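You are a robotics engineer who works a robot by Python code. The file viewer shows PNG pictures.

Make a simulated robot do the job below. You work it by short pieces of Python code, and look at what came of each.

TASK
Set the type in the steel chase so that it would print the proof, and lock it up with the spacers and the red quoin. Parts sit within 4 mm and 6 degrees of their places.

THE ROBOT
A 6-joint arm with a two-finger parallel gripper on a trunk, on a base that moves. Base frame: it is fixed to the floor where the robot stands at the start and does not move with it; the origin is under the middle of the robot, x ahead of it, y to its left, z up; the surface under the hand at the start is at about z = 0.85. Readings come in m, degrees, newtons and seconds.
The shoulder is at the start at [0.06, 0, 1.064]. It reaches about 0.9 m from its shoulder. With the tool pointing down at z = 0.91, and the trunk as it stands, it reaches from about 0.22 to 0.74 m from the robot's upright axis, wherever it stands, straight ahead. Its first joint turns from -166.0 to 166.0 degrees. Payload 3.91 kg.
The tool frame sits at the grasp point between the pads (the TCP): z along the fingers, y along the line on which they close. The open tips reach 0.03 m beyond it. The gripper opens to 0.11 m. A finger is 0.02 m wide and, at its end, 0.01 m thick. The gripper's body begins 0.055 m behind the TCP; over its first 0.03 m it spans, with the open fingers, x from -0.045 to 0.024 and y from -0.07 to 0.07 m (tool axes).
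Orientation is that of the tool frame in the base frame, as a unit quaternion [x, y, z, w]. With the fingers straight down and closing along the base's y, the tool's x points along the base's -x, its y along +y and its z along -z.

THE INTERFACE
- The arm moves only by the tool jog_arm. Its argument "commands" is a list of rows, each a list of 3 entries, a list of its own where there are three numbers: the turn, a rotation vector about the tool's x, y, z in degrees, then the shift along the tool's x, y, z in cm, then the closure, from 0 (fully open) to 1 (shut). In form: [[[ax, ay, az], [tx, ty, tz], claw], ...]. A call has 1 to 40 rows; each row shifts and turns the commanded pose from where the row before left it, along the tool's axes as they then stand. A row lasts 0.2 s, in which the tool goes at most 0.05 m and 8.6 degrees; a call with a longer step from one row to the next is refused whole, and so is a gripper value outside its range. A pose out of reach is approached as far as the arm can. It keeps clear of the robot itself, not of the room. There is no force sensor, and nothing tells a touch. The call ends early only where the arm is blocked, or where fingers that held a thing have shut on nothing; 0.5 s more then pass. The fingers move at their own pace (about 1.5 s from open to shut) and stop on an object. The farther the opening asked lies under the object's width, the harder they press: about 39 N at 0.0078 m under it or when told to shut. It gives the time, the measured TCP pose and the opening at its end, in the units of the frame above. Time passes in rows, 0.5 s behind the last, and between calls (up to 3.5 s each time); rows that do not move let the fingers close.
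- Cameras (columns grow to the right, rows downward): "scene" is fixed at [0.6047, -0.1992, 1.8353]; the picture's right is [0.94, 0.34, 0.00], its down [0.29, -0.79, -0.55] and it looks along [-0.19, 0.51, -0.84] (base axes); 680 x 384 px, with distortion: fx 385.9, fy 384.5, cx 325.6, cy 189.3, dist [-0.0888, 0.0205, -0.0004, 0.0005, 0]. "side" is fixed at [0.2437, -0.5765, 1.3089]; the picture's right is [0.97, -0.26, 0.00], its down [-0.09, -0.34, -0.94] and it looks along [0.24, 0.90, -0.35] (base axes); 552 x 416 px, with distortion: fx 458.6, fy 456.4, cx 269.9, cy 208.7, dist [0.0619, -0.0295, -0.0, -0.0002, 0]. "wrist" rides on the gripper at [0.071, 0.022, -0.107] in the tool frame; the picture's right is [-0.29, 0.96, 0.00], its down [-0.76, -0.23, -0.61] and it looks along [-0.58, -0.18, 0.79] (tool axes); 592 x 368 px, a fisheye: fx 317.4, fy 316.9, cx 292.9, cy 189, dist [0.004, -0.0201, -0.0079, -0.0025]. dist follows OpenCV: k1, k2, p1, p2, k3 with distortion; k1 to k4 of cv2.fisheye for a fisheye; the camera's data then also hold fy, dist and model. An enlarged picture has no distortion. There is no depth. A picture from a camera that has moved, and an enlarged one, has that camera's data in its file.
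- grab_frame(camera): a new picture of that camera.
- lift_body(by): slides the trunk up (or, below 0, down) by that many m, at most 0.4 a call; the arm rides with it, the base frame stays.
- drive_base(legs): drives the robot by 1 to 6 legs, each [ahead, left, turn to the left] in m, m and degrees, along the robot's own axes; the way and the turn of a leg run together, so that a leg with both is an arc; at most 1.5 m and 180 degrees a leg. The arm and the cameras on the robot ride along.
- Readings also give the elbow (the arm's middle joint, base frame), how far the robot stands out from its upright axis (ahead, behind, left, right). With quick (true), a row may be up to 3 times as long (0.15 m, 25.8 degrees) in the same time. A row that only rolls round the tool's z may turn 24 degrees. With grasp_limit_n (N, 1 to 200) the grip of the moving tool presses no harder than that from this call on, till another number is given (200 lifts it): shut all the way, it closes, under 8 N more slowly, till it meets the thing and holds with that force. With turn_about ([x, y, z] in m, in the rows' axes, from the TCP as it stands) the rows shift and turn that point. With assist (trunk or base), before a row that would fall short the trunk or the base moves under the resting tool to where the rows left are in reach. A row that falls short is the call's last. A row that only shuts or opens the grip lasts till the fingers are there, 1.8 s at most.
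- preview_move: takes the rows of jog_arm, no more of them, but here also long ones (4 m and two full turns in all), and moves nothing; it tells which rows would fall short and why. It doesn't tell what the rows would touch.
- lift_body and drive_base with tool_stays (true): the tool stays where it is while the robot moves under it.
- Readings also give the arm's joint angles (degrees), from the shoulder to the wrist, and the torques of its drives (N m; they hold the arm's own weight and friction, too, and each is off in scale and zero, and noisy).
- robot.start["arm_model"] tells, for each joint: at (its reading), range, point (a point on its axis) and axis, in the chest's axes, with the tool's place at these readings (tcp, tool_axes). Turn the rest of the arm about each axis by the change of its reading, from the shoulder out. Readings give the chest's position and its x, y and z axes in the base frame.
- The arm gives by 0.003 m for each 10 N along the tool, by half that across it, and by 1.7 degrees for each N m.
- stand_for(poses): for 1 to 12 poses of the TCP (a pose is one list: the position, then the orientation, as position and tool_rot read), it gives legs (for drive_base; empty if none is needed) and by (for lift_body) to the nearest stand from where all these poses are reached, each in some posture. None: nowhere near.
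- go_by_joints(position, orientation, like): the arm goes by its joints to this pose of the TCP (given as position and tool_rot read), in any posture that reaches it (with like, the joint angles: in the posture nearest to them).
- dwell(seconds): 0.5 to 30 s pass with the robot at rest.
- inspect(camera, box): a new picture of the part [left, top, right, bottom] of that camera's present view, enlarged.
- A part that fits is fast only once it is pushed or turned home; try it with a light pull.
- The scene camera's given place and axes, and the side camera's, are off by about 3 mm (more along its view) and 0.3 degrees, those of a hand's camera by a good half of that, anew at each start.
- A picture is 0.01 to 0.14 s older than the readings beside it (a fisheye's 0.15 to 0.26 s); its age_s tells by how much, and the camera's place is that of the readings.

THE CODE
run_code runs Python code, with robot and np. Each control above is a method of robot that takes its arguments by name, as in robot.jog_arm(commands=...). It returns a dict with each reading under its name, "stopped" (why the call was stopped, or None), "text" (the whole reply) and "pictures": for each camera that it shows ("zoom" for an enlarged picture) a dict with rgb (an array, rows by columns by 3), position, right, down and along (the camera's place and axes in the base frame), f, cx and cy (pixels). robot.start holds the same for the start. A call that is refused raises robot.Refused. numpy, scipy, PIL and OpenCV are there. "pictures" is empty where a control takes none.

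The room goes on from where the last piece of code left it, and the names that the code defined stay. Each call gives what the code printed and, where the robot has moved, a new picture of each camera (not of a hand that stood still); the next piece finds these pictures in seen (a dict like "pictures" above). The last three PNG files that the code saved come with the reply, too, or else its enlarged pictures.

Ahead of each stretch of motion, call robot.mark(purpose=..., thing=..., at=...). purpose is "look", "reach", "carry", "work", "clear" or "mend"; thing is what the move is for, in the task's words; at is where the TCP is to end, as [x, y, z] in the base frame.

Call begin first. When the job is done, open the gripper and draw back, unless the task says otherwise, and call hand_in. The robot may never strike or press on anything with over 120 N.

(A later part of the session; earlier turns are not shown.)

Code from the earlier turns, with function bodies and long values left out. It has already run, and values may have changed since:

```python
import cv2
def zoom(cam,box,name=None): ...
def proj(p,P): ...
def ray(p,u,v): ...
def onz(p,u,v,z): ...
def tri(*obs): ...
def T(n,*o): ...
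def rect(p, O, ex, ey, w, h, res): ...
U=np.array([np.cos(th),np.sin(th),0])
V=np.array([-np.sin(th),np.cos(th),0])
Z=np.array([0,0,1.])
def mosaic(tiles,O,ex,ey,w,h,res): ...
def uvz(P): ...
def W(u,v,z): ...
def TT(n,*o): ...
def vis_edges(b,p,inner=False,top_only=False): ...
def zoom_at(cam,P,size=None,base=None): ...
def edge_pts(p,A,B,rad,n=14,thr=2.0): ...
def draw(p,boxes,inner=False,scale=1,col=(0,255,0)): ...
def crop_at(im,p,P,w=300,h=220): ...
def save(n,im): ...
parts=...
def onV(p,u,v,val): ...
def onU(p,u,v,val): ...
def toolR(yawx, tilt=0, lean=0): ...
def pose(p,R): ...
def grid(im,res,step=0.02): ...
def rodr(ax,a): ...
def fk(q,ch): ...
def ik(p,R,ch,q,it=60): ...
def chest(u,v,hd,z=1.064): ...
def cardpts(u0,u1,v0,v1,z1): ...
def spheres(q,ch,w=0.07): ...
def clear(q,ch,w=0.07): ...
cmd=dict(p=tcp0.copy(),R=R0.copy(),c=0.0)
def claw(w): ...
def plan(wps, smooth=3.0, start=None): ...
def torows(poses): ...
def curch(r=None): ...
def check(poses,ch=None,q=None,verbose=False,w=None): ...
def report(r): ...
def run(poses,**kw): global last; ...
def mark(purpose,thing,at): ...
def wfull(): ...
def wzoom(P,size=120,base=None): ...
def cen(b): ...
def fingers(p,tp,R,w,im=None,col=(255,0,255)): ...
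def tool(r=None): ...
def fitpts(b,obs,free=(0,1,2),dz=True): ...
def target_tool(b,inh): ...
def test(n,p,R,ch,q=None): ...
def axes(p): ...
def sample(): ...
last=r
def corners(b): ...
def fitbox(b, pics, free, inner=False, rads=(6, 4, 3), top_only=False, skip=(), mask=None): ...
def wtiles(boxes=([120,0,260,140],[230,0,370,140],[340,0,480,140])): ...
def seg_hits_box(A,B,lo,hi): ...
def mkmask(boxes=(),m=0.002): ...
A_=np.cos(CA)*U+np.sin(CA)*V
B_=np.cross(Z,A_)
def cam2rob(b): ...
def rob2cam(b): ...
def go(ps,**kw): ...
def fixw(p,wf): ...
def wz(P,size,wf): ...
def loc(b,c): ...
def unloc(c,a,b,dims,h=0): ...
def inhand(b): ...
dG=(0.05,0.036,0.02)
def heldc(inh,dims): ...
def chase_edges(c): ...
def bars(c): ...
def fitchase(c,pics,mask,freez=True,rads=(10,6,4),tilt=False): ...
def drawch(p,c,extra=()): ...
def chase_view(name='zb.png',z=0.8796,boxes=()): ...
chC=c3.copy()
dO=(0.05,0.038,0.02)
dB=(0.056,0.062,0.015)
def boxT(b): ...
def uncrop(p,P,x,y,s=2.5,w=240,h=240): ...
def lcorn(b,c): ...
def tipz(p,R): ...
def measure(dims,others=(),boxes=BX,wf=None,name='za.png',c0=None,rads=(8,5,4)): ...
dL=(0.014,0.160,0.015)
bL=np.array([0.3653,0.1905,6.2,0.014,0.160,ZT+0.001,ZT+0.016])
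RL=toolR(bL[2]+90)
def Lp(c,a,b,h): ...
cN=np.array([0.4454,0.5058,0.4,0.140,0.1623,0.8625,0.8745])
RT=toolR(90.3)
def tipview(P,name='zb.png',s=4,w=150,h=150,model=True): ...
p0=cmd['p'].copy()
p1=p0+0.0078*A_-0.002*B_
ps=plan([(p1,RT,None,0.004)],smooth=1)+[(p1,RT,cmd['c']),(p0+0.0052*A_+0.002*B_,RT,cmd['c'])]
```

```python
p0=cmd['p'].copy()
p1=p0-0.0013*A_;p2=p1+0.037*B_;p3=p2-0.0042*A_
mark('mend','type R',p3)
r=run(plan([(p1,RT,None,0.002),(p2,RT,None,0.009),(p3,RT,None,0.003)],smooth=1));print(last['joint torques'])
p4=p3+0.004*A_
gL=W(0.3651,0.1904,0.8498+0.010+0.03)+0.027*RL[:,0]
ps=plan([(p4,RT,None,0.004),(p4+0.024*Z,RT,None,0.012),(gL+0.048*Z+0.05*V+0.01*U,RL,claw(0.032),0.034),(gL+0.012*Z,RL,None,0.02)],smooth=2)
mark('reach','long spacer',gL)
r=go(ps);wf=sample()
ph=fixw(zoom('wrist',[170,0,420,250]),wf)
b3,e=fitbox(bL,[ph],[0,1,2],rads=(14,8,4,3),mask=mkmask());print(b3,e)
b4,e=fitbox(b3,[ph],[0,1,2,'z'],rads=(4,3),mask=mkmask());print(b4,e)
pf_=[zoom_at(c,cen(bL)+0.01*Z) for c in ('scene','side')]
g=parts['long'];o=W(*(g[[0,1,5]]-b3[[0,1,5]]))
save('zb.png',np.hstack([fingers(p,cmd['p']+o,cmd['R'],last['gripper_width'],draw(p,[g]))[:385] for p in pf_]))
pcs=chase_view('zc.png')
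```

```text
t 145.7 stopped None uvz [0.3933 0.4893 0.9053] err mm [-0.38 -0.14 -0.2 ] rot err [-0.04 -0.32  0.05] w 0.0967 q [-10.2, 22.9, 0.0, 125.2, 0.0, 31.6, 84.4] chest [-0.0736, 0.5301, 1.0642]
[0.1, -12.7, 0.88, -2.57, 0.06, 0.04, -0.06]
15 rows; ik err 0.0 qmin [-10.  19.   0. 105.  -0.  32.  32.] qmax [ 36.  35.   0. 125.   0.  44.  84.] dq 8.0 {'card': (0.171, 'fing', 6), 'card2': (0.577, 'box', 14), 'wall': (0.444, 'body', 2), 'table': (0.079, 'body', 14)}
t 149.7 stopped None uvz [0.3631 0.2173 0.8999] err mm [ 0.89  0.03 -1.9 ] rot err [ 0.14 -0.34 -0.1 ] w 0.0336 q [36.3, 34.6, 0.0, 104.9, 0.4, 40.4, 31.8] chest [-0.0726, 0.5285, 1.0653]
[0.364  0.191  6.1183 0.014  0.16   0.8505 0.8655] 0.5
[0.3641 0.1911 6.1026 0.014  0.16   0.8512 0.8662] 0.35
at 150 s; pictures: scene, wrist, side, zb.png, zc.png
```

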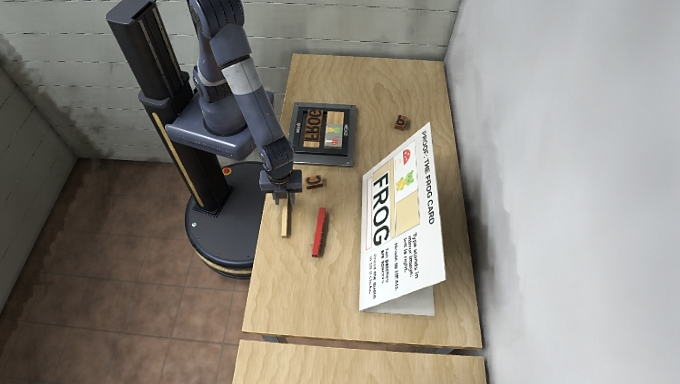

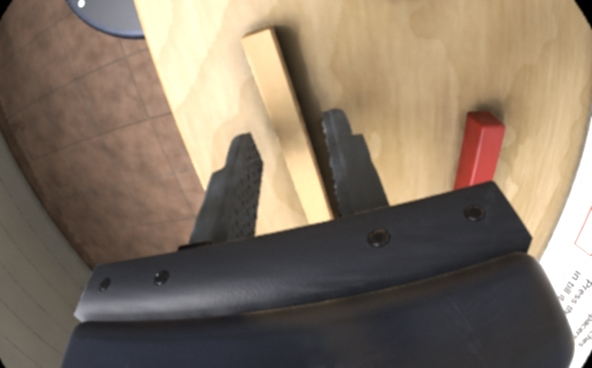

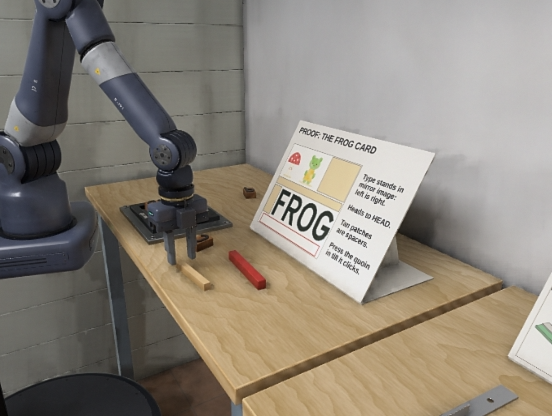

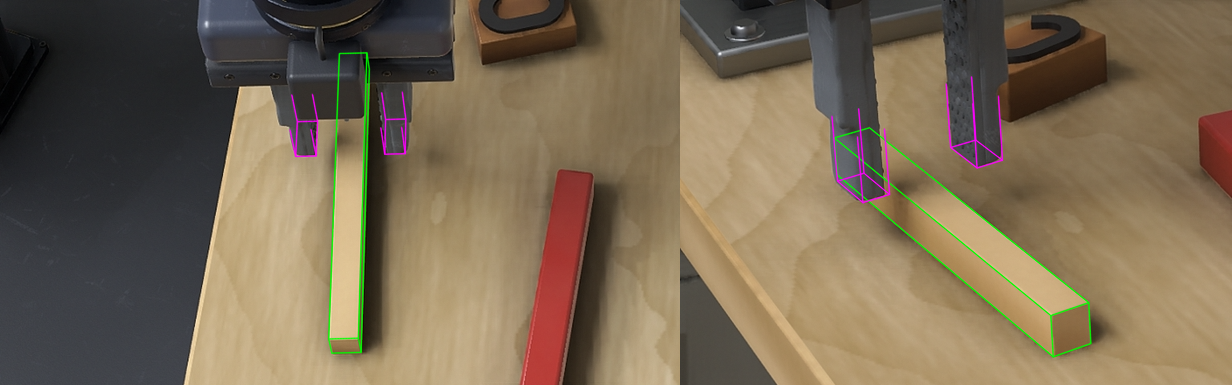

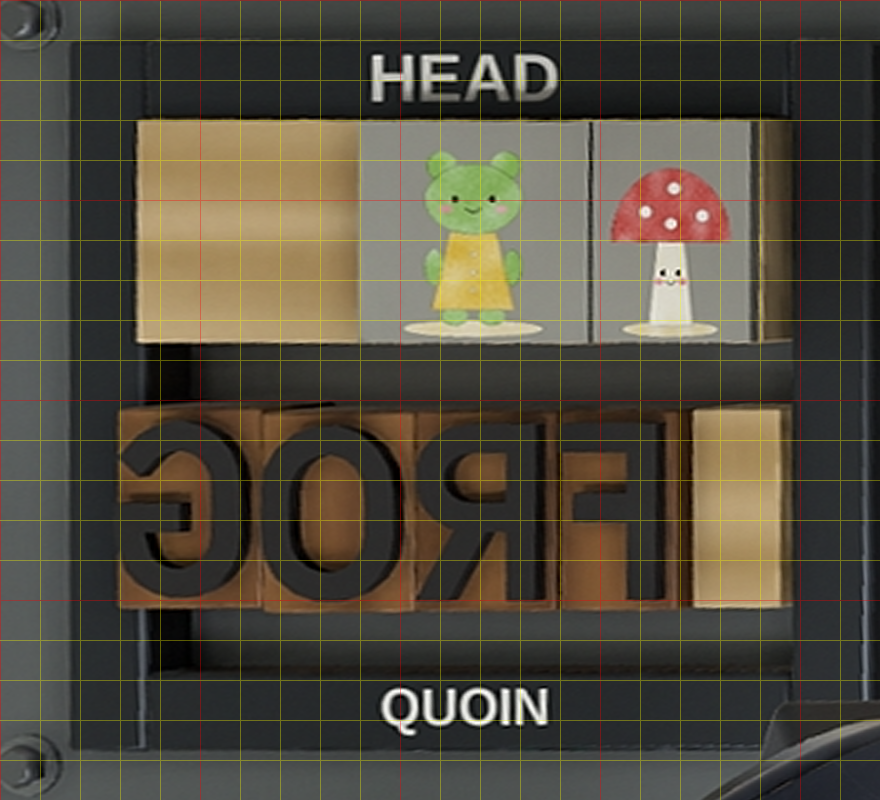

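```python
gL=cmd['p']-0.0112*Z-0.0008*U
r=go(plan([(gL,RL,None,0.009)],smooth=1.5)+[(gL,RL,1.0)],grasp_limit_n=18);wf=sample()
ph=fixw(zoom('wrist',[170,0,420,250]),wf)
b3,e=fitbox(b3,[ph],[0,1,2],rads=(8,4,3),mask=mkmask());print(b3,e)
b4,e=fitbox(b3,[ph],[0,1,2,'z'],rads=(4,3),mask=mkmask());print(b4,e)
pf_=[zoom_at(c,cen(bL)+0.01*Z) for c in ('scene','side')]
g,e=fitbox(parts['long'],pf_,[0,1,2],rads=(3,2));print(g,e)
o=W(*(g[[0,1,5]]-b3[[0,1,5]]))
save('za.png',draw(ph,[b3]))
save('zb.png',cv2.resize(np.hstack([crop_at(p['rgb'],p,cmd['p']+o-0.03*Z,150,150) for p in pf_]),None,fx=4,fy=4,interpolation=cv2.INTER_CUBIC))
inh=inhand(b3);print(inh)
```

```text
4 rows; ik err 0.0 qmin [ 36.  35.   0. 105.  -0.  38.  32.] qmax [ 36.  36.   0. 105.  -0.  40.  32.] dq 1.0 {'card': (0.18, 'fing', 1), 'card2': (0.575, 'box', 2), 'wall': (0.48, 'body', 0), 'table': (0.068, 'body', 2)}
t 152.1 stopped None uvz [0.363  0.2163 0.8895] err mm [ 1.61 -0.98 -1.1 ] rot err [-0.09 -0.07 -0.1 ] w 0.0129 q [36.3, 36.1, 0.0, 105.3, 0.1, 38.4, 32.0] chest [-0.0726, 0.5285, 1.0653]
[0.3638 0.1901 5.8458 0.014  0.16   0.8505 0.8655] 0.53
[0.3641 0.1902 5.9083 0.014  0.16   0.8516 0.8666] 0.4
[0.3659 0.1943 6.0947 0.0139 0.1604 0.8473 0.8624] 0.36
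(array([-0.0273, -0.0005,  0.0401]), array([[-0.0062,  1.    ,  0.    ],
       [ 1.    ,  0.0062,  0.    ],
       [ 0.    ,  0.    , -1.    ]]))
at 152 s; pictures: scene, wrist, side, za.png, zb.png
```

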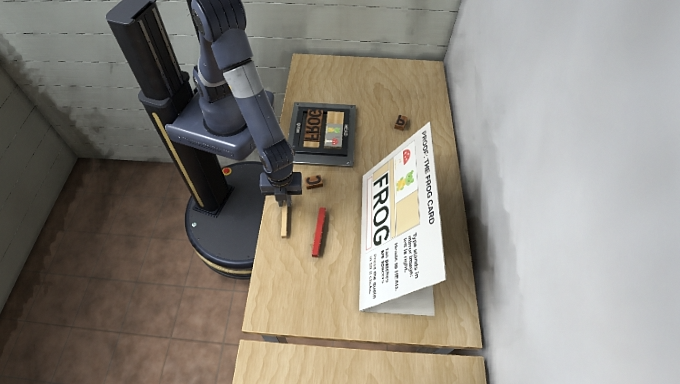

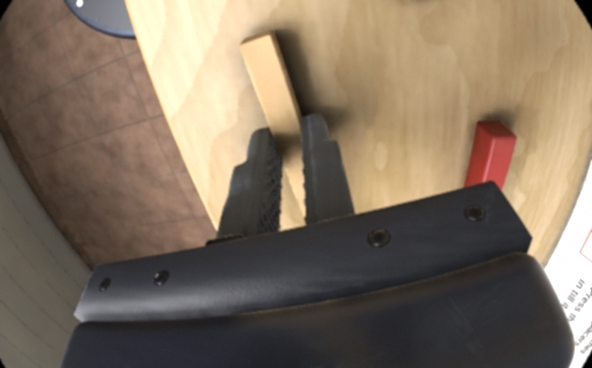

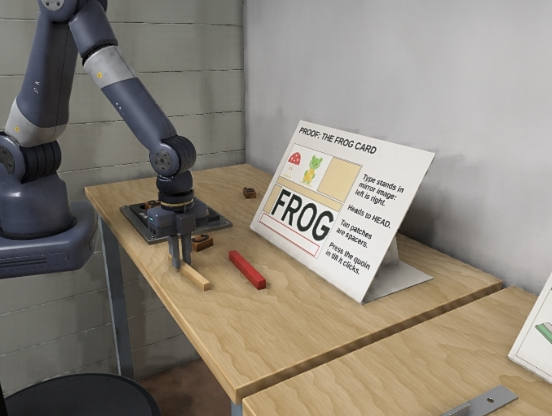

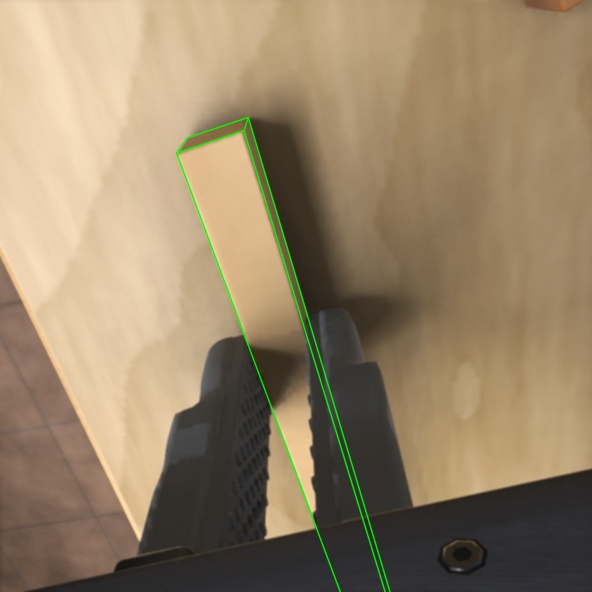

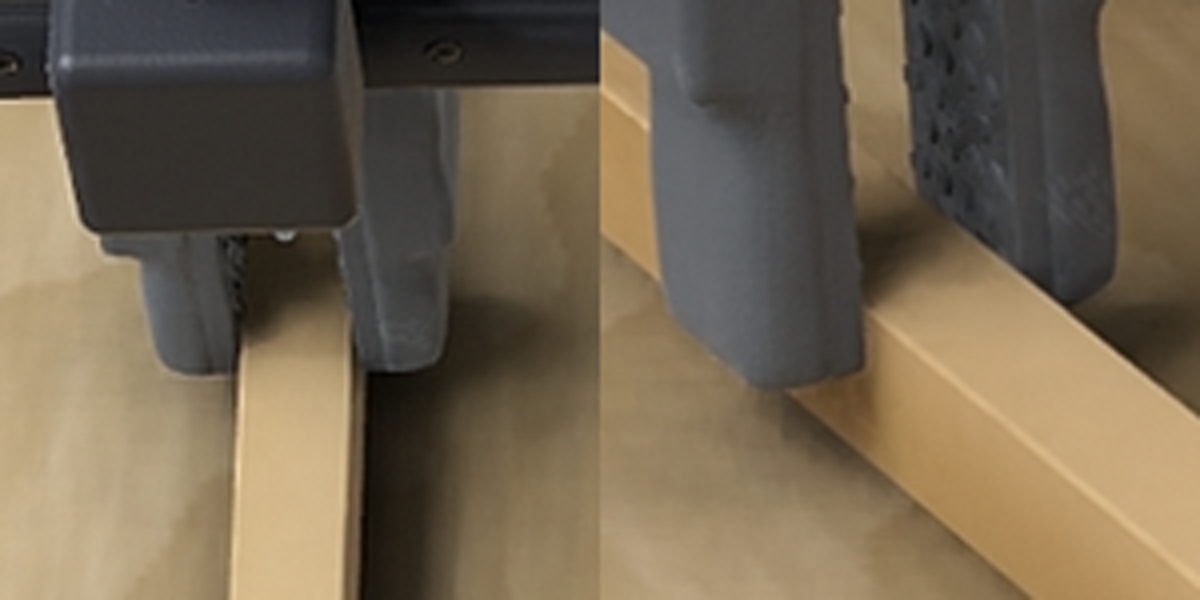

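```python
inh=inhand(b4)
pT,RT=target_tool(unloc(cN,5.3,0,dL,29),inh)
mark('carry','long spacer',pT-0.014*Z)
r=go(plan([(gL+0.05*Z+0.005*V,RL,None,0.018),(pT+0.014*Z-0.02*V,RT,None,0.036),(pT,RT,None,0.012)]));wf=sample()
def measure_bar(dims,c0,tilt0=0,others=()):
    hb,c2,tl=measure(dims,others,wf=wf,boxes=([70,20,250,200],[90,110,270,290],[170,0,350,180],[330,0,510,180]),c0=c0,rads=(10,6,4),name='zc.png')
    ph=fixw(zoom('wrist',[180,0,380,200]),wf)
    b4,e=fitbox(np.r_[hb,tilt0,0],[ph],[0,1,2],rads=(6,4,3),mask=mkmask(),top_only=True);print('wrist',loc(b4,c2),e);print(lcorn(b4,c2)[4:])
    pf_=[zoom_at(c,cen(hb)) for c in ('scene','side')]
    l=loc(b4,c2);g,e=fitbox(np.r_[unloc(chC,l[0],l[1],dims,l[3]),tilt0,0],pf_,[0,1,2,7,'z'],rads=(5,3,2),mask=mkmask());print('cams',loc(g,chC),g[7:],e);print(lcorn(g,chC)[4:])
    save('za.png',drawch(ph,c2,[b4]))
    save('zb.png',cv2.resize(np.hstack([crop_at(draw(p,[g]),p,cen(g),280,320) for p in pf_]),None,fx=2.5,fy=2.5,interpolation=cv2.INTER_CUBIC))
    return hb,c2,b4,g,ph,pf_
hb,c2,b4,g,ph,pf_=measure_bar(dL,cN,0,[('G',-27,63,dG),('O',-28,26,dO),('B',42,50,dB)])
```

```text
17 rows; ik err 0.0 qmin [-19.  21.   0. 105.  -0.  39.  32.] qmax [ 36.  36.   0. 116.  -0.  45.  93.] dq 7.0 {'card': (0.155, 'fing', 8), 'card2': (0.576, 'box', 0), 'wall': (0.391, 'body', 14), 'table': (0.069, 'body', 0)}
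t 156.3 stopped None uvz [0.4521 0.5318 0.9286] err mm [ 1.43 -1.13 -1.85] rot err [-0.04 -0.32  0.07] w 0.0128 q [-18.9, 24.6, 0.0, 114.4, -0.2, 40.6, 92.6] chest [-0.0718, 0.5294, 1.0644]
chase [0.4441 0.5052 0.1692 0.14   0.1623 0.8635 0.8755] {(0, 2, 3): (89, 3.0), (0, 3, 0): (11, -0.5), (0, 6, 7): (99, -0.2), (1, 2, 3): (69, -3.0), (1, 3, 0): (52, -0.0), (0, 0, 1): (2, -1.0), (0, 4, 5): (1, 1.3), (1, 0, 1): (38, 0.3)}
held [ 6.6   0.65  0.23 28.01]
G [-27.72  63.24   0.16   0.  ] 0.51
O [-27.65  26.37   0.35   0.  ] 0.23
B [42.51 49.77 -0.27  0.  ] 0.25
wrist [ 6.64  0.45  0.46 28.01] 0.25
[[ 13.   80.5  28. ]
 [ 14.3 -79.5  28. ]
 [  0.3 -79.6  28. ]
 [ -1.   80.4  28. ]]
cams [ 6.68 -1.24  0.42 27.16] [-0.2372  0.    ] 0.26
[[ 13.1  78.8  26.8]
 [ 14.3 -81.2  27.5]
 [  0.3 -81.3  27.5]
 [ -0.9  78.7  26.8]]
at 156 s; pictures: scene, wrist, side, zc.png, za.png, zb.png
```

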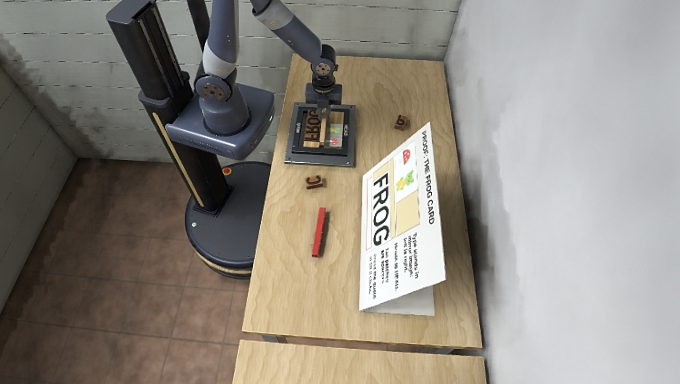

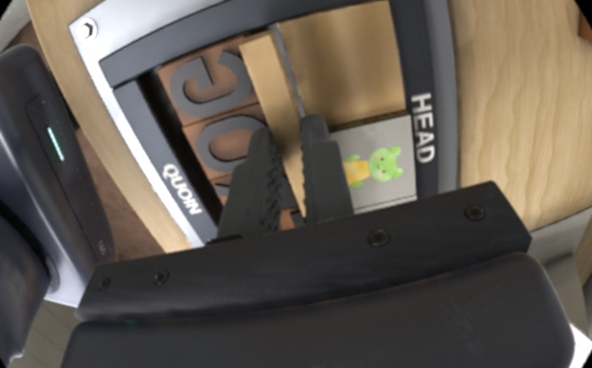

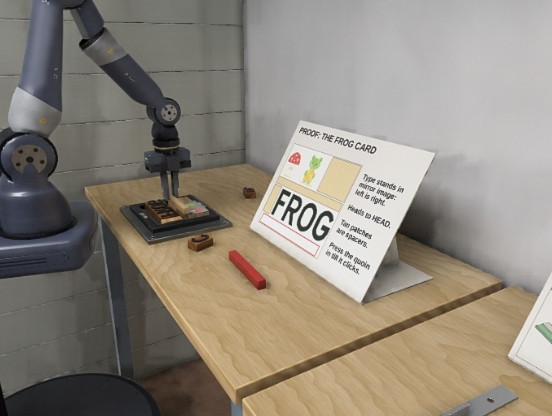

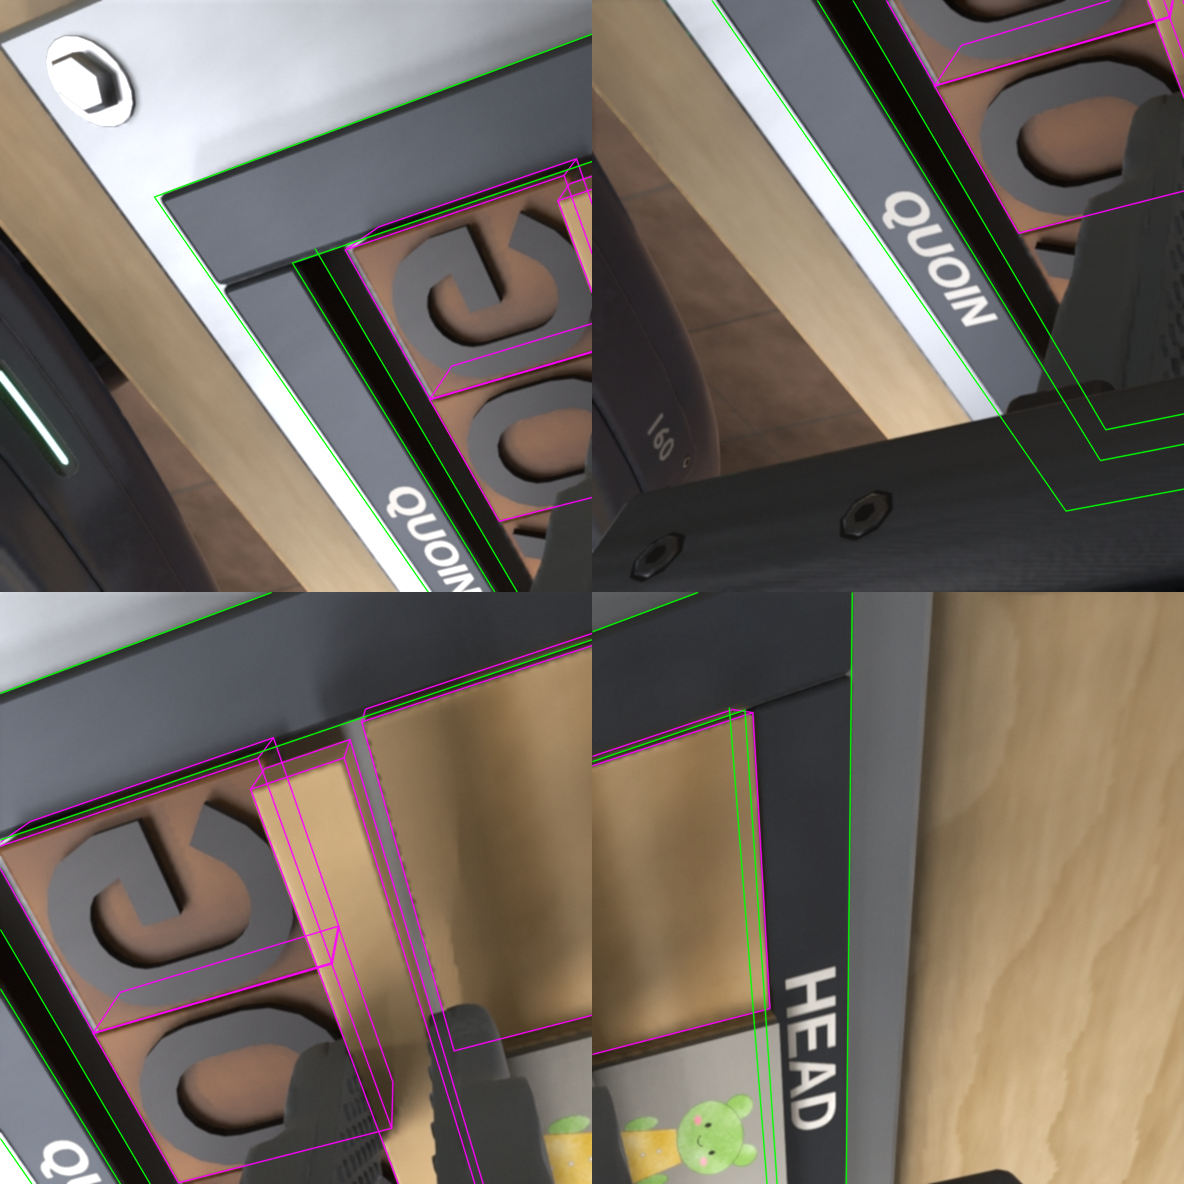

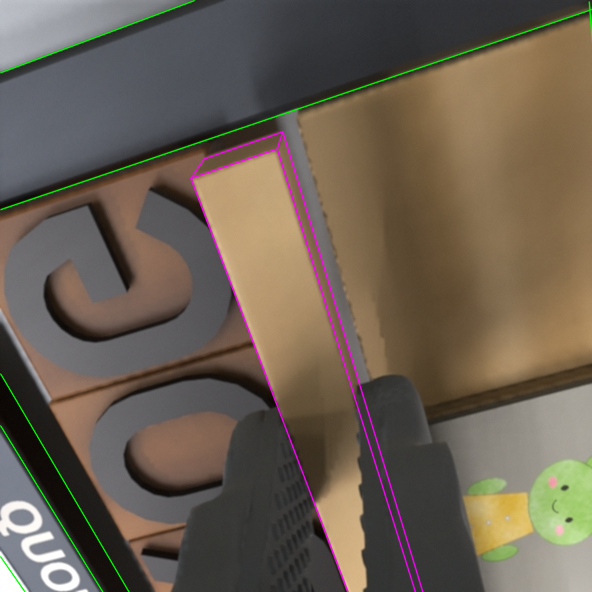

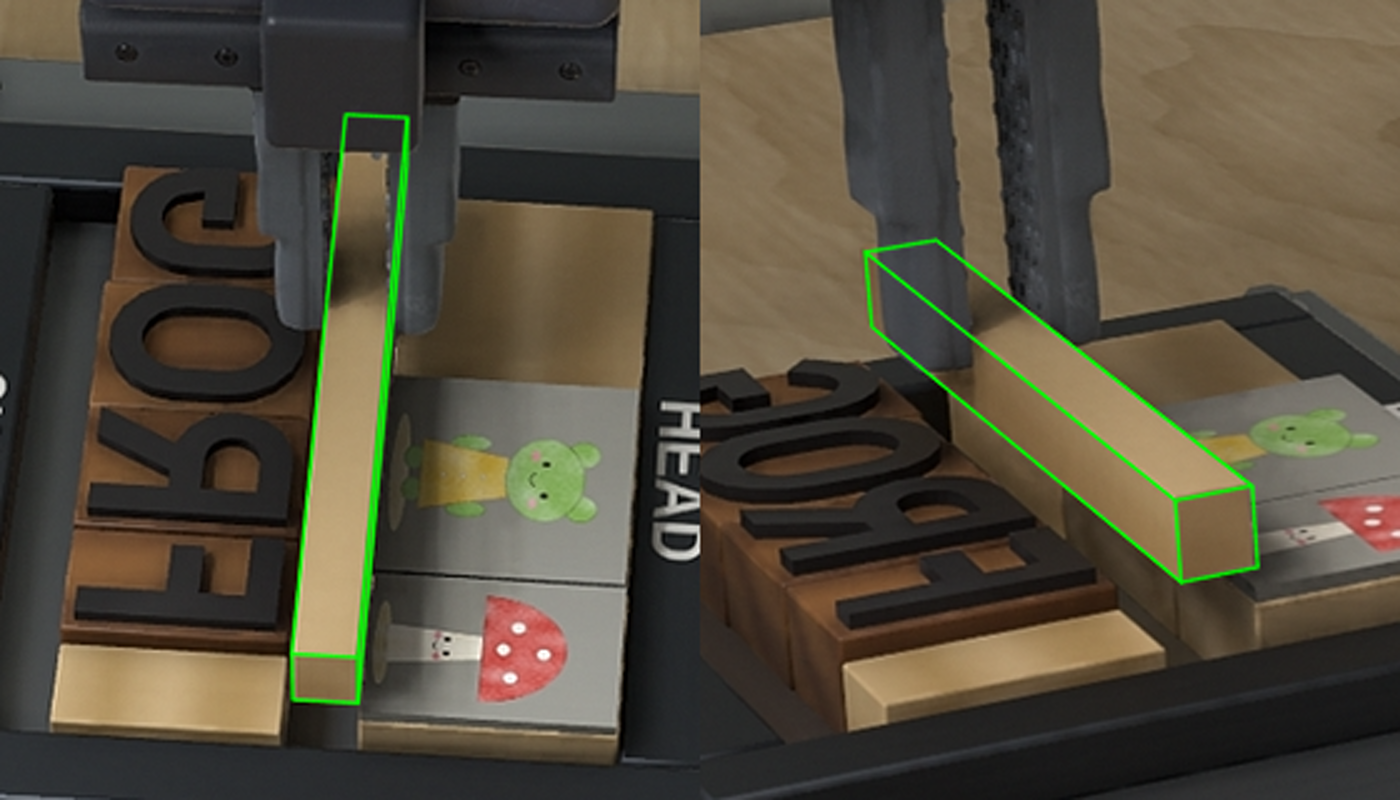

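```python
RT=rodr(Z,np.radians(-0.58))@cmd['R'];pT=cmd['p']-0.0009*A_-0.0003*B_-0.0027*Z
r=run(plan([(pT,RT,None,0.003)],smooth=1));wf=sample()
hb,c2,b4,g,ph,pf_=measure_bar(dL,c2,0,[('G',-27,63,dG),('O',-28,26,dO),('B',42,50,dB)])
```

```text
t 157.0 stopped None uvz [0.4499 0.5324 0.9262] err mm [ 0.12 -0.21 -1.55] rot err [-0.13 -0.39  0.24] w 0.0128 q [-18.9, 24.9, 0.0, 114.7, -0.2, 40.0, 93.2] chest [-0.0718, 0.5295, 1.0644]
chase [ 0.444   0.506  -0.0054  0.14    0.1623  0.8628  0.8748] {(0, 2, 3): (81, 2.9), (0, 3, 0): (86, 0.4), (0, 6, 7): (95, -0.1), (1, 2, 3): (68, -2.9), (1, 3, 0): (49, -0.1), (0, 0, 1): (1, -2.0), (0, 4, 5): (1, -1.0), (1, 0, 1): (37, 0.3)}
held [ 5.49 -0.43 -0.17 25.99]
G [-27.74  63.25   0.42   0.  ] 0.41
O [-27.69  26.31   0.43   0.  ] 0.01
B [42.47 49.83 -0.11  0.  ] 0.24
wrist [ 5.51 -0.62  0.05 25.99] 0.25
[[ 12.4  79.4  26. ]
 [ 12.6 -80.6  26. ]
 [ -1.4 -80.6  26. ]
 [ -1.6  79.4  26. ]]
cams [ 4.89 -1.45 -0.12 24.57] [-0.3661  0.    ] 0.17
[[ 12.1  78.5  24.1]
 [ 11.7 -81.5  25.1]
 [ -2.3 -81.4  25.1]
 [ -1.9  78.6  24.1]]
at 157 s; pictures: scene, wrist, side, zc.png, za.png, zb.png
```

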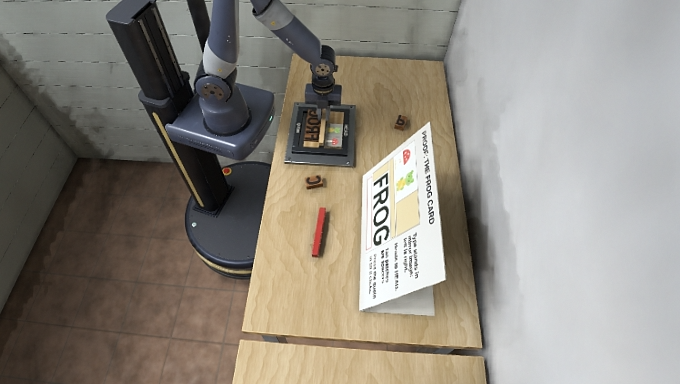

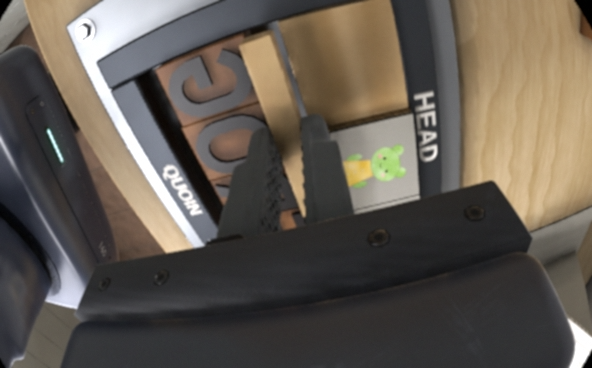

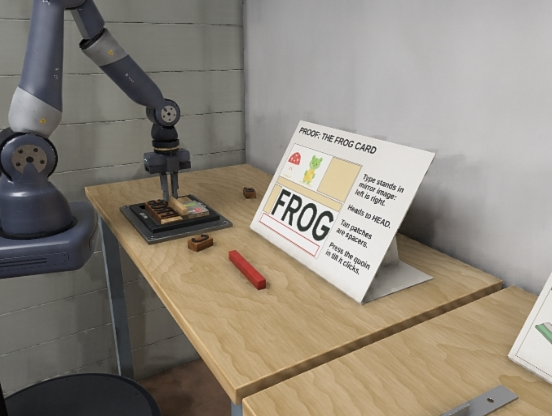

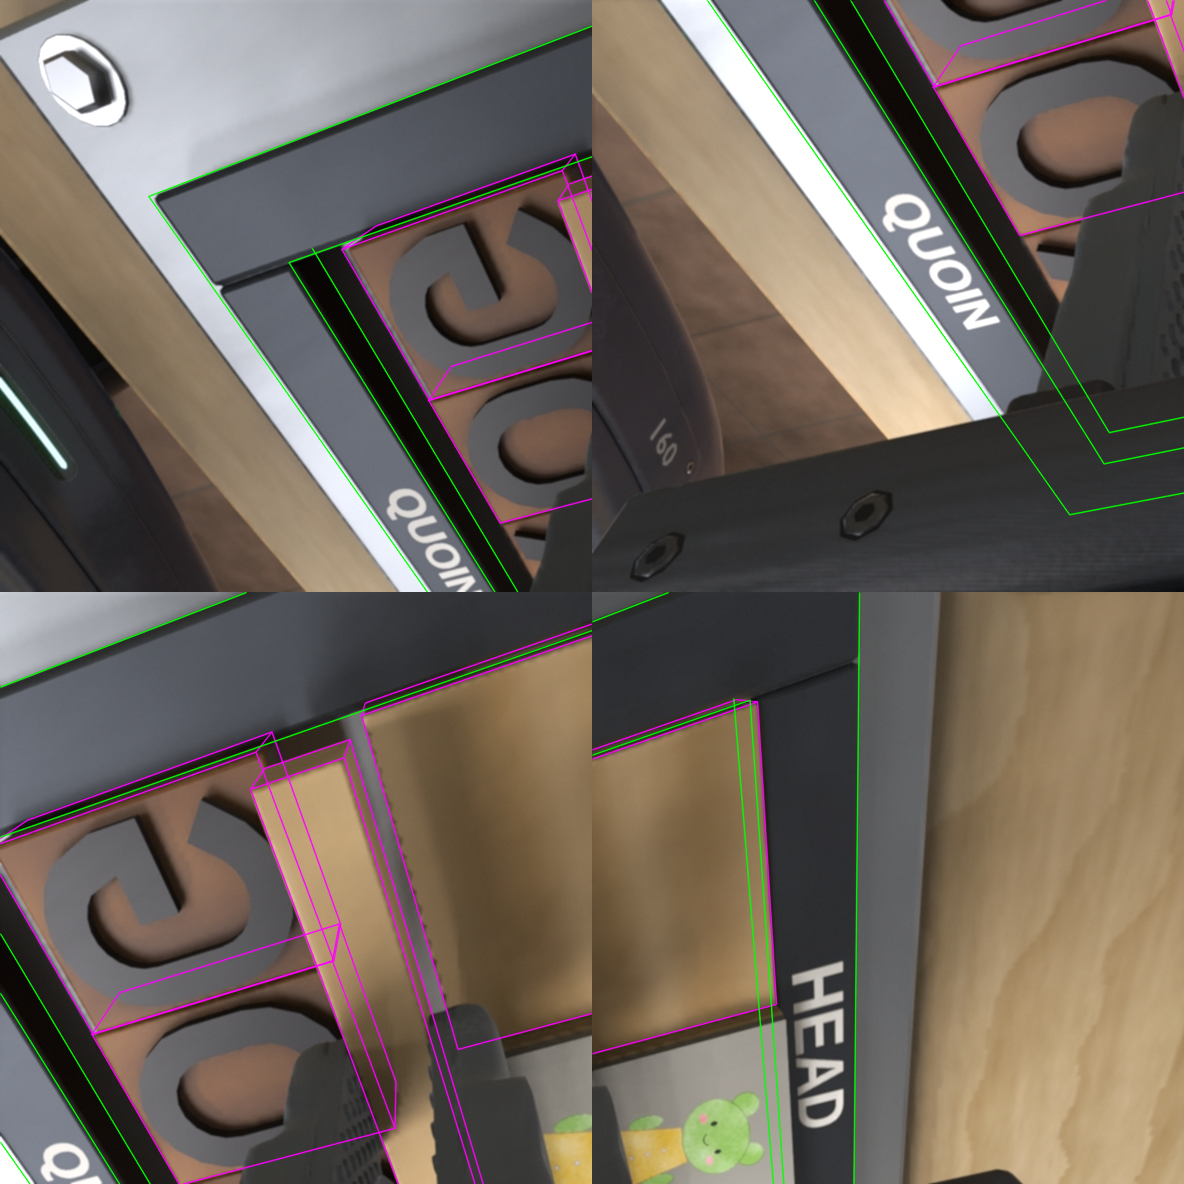

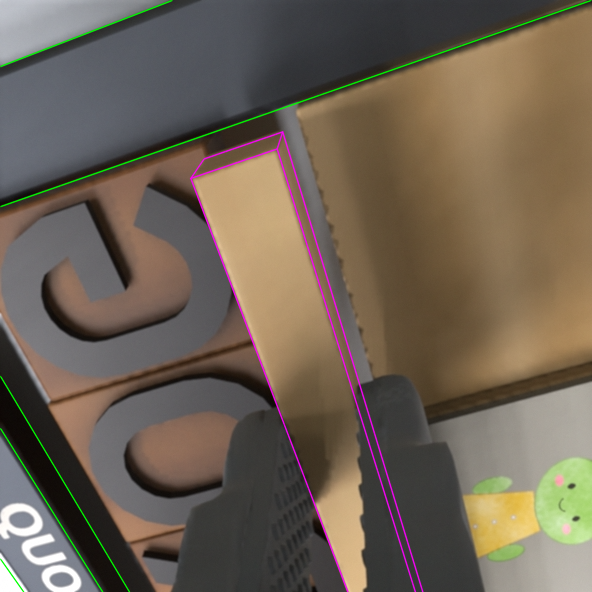

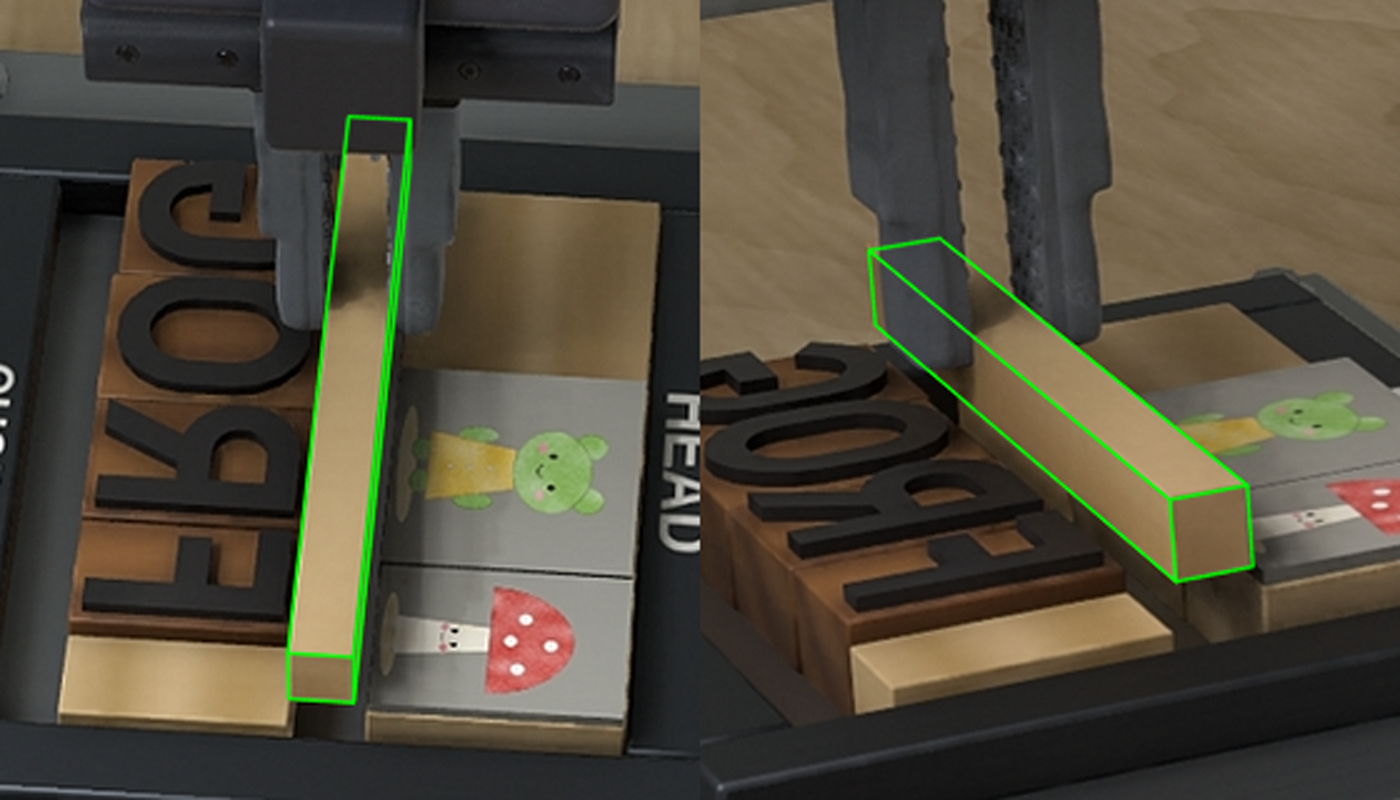

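```python
p1=cmd['p']+0.0005*A_+0.0007*B_-0.001*Z;pT=p1-0.0088*Z
r=run(plan([(p1,RT,None,0.002),(pT,RT,None,0.004)],smooth=1));wf=sample();print(last['joint torques'])
hb,c2,b4,g,ph,pf_=measure_bar(dL,c2,0,[('G',-27,63,dG),('O',-28,26,dO),('B',42,50,dB)])
save('zc.png',zoom('wrist',[220,0,310,90])['rgb'])
```

```text
t 158.3 stopped None uvz [0.4509 0.5335 0.9176] err mm [ 0.64  0.15 -0.35] rot err [-0.13 -0.39  0.24] w 0.0128 q [-19.0, 26.5, 0.0, 114.9, -0.2, 38.2, 93.3] chest [-0.0719, 0.5295, 1.0644]
[-0.13, -14.97, 0.72, -3.81, 0.1, -0.03, -0.06]
chase [0.4444 0.5059 0.0835 0.14   0.1623 0.8631 0.8751] {(0, 2, 3): (72, 3.1), (0, 3, 0): (12, -0.0), (0, 6, 7): (88, -0.1), (1, 2, 3): (60, -3.0), (1, 3, 0): (49, 0.0), (0, 0, 1): (2, 1.2), (0, 4, 5): (2, -2.7), (1, 0, 1): (34, 0.1)}
held [ 5.62  0.32 -0.26 15.86]
G [-26.68  63.28   0.25   0.  ] 0.46
O [-27.62  26.37   0.35   0.  ] 0.02
B [42.55 49.79 -0.19  0.  ] 0.27
wrist [ 5.62  0.14 -0.03 15.86] 0.32
[[ 12.7  80.1  15.9]
 [ 12.6 -79.9  15.9]
 [ -1.4 -79.9  15.9]
 [ -1.3  80.1  15.9]]
cams [ 5.35 -0.29 -0.07 15.23] [-0.1769  0.    ] 0.23
[[ 12.4  79.7  15. ]
 [ 12.3 -80.3  15.5]
 [ -1.7 -80.3  15.5]
 [ -1.6  79.7  15. ]]
at 158 s; pictures: scene, wrist, side, za.png, zb.png, zc.png
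```

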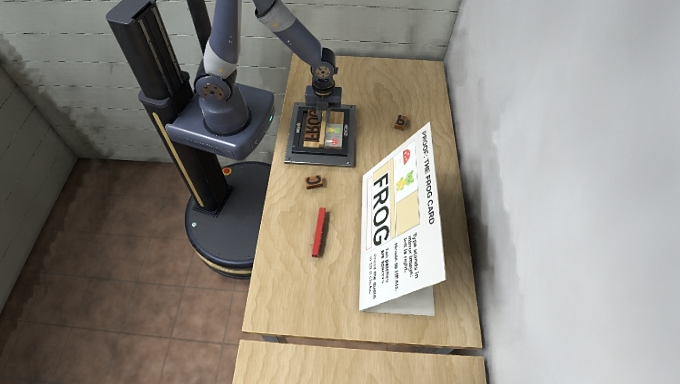

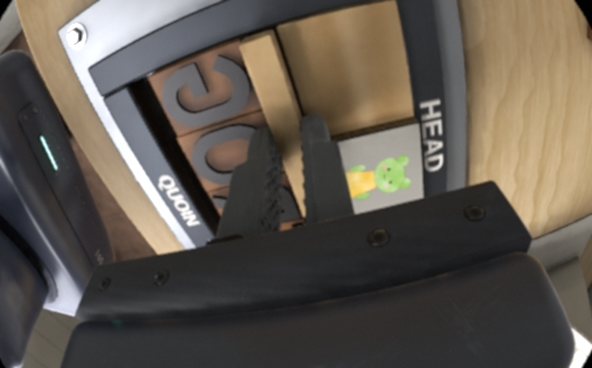

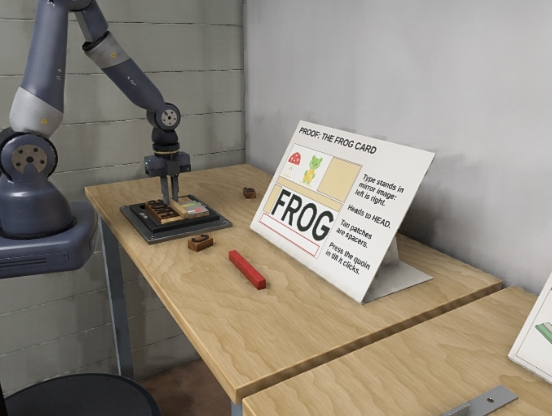

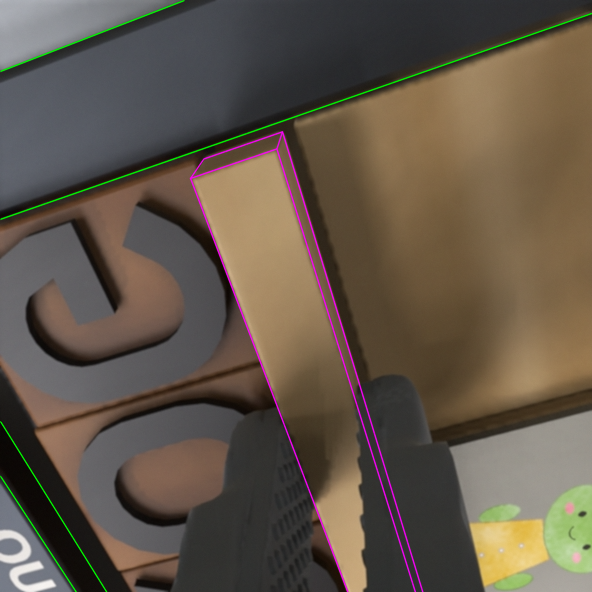

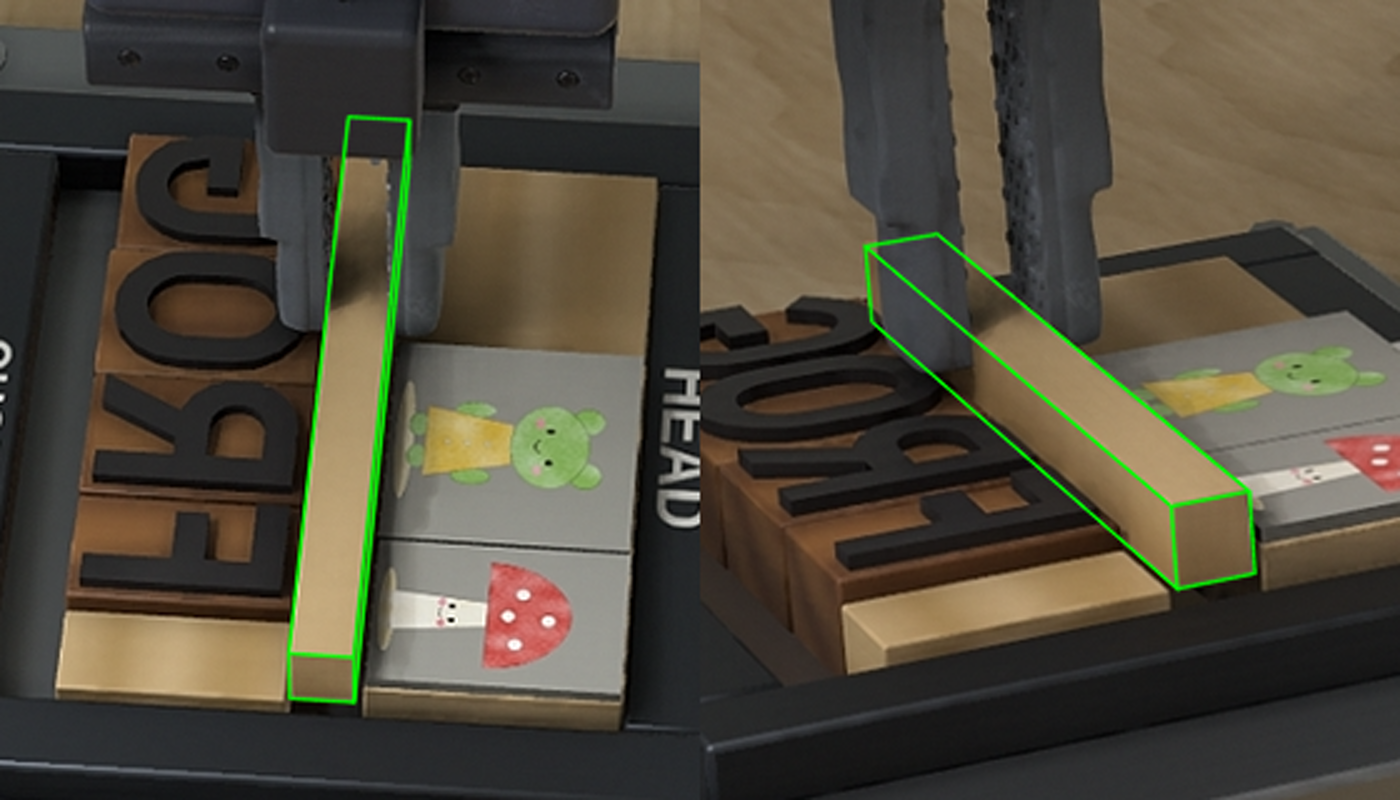

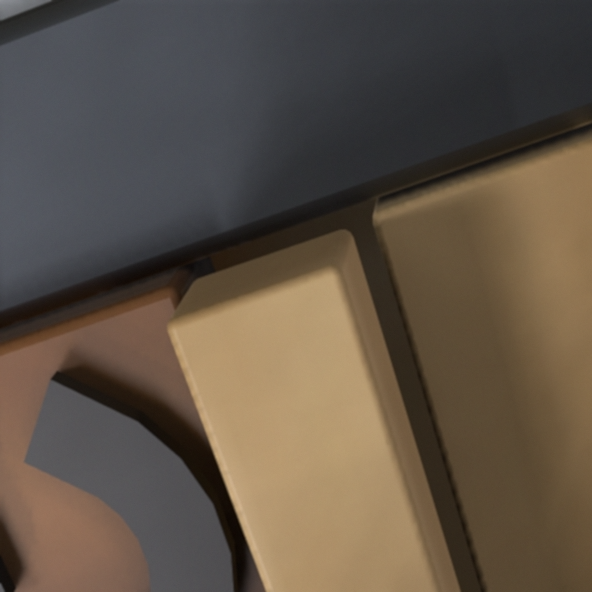

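```python
pT=cmd['p']+0.0004*A_-0.0006*Z
r=run([(pT,RT,1.0)])
mark('clear','long spacer',pT+0.02*Z)
r=run([(pT,RT,claw(0.022))]);wf=sample()
pcs=chase_view('zc.png',z=0.8746)
save('za.png',zoom('wrist',[180,0,400,220])['rgb'])
save('zb.png',cv2.resize(pcs[1]['rgb'],None,fx=2,fy=2,interpolation=cv2.INTER_CUBIC))
```

```text
t 158.8 stopped None uvz [0.4519 0.5339 0.9159] err mm [ 1.3   0.58 -1.45] rot err [-0.13 -0.39  0.24] w 0.0128 q [-19.1, 26.6, 0.0, 114.9, -0.2, 38.1, 93.5] chest [-0.0718, 0.5295, 1.0644]
t 159.4 stopped None uvz [0.4516 0.5337 0.9156] err mm [ 0.93  0.37 -1.75] rot err [-0.2  -0.3   0.24] w 0.0222 q [-19.1, 26.7, 0.0, 114.9, -0.3, 38.0, 93.4] chest [-0.0719, 0.5295, 1.0644]
at 159 s; pictures: scene, wrist, side, zc.png, za.png, zb.png
```

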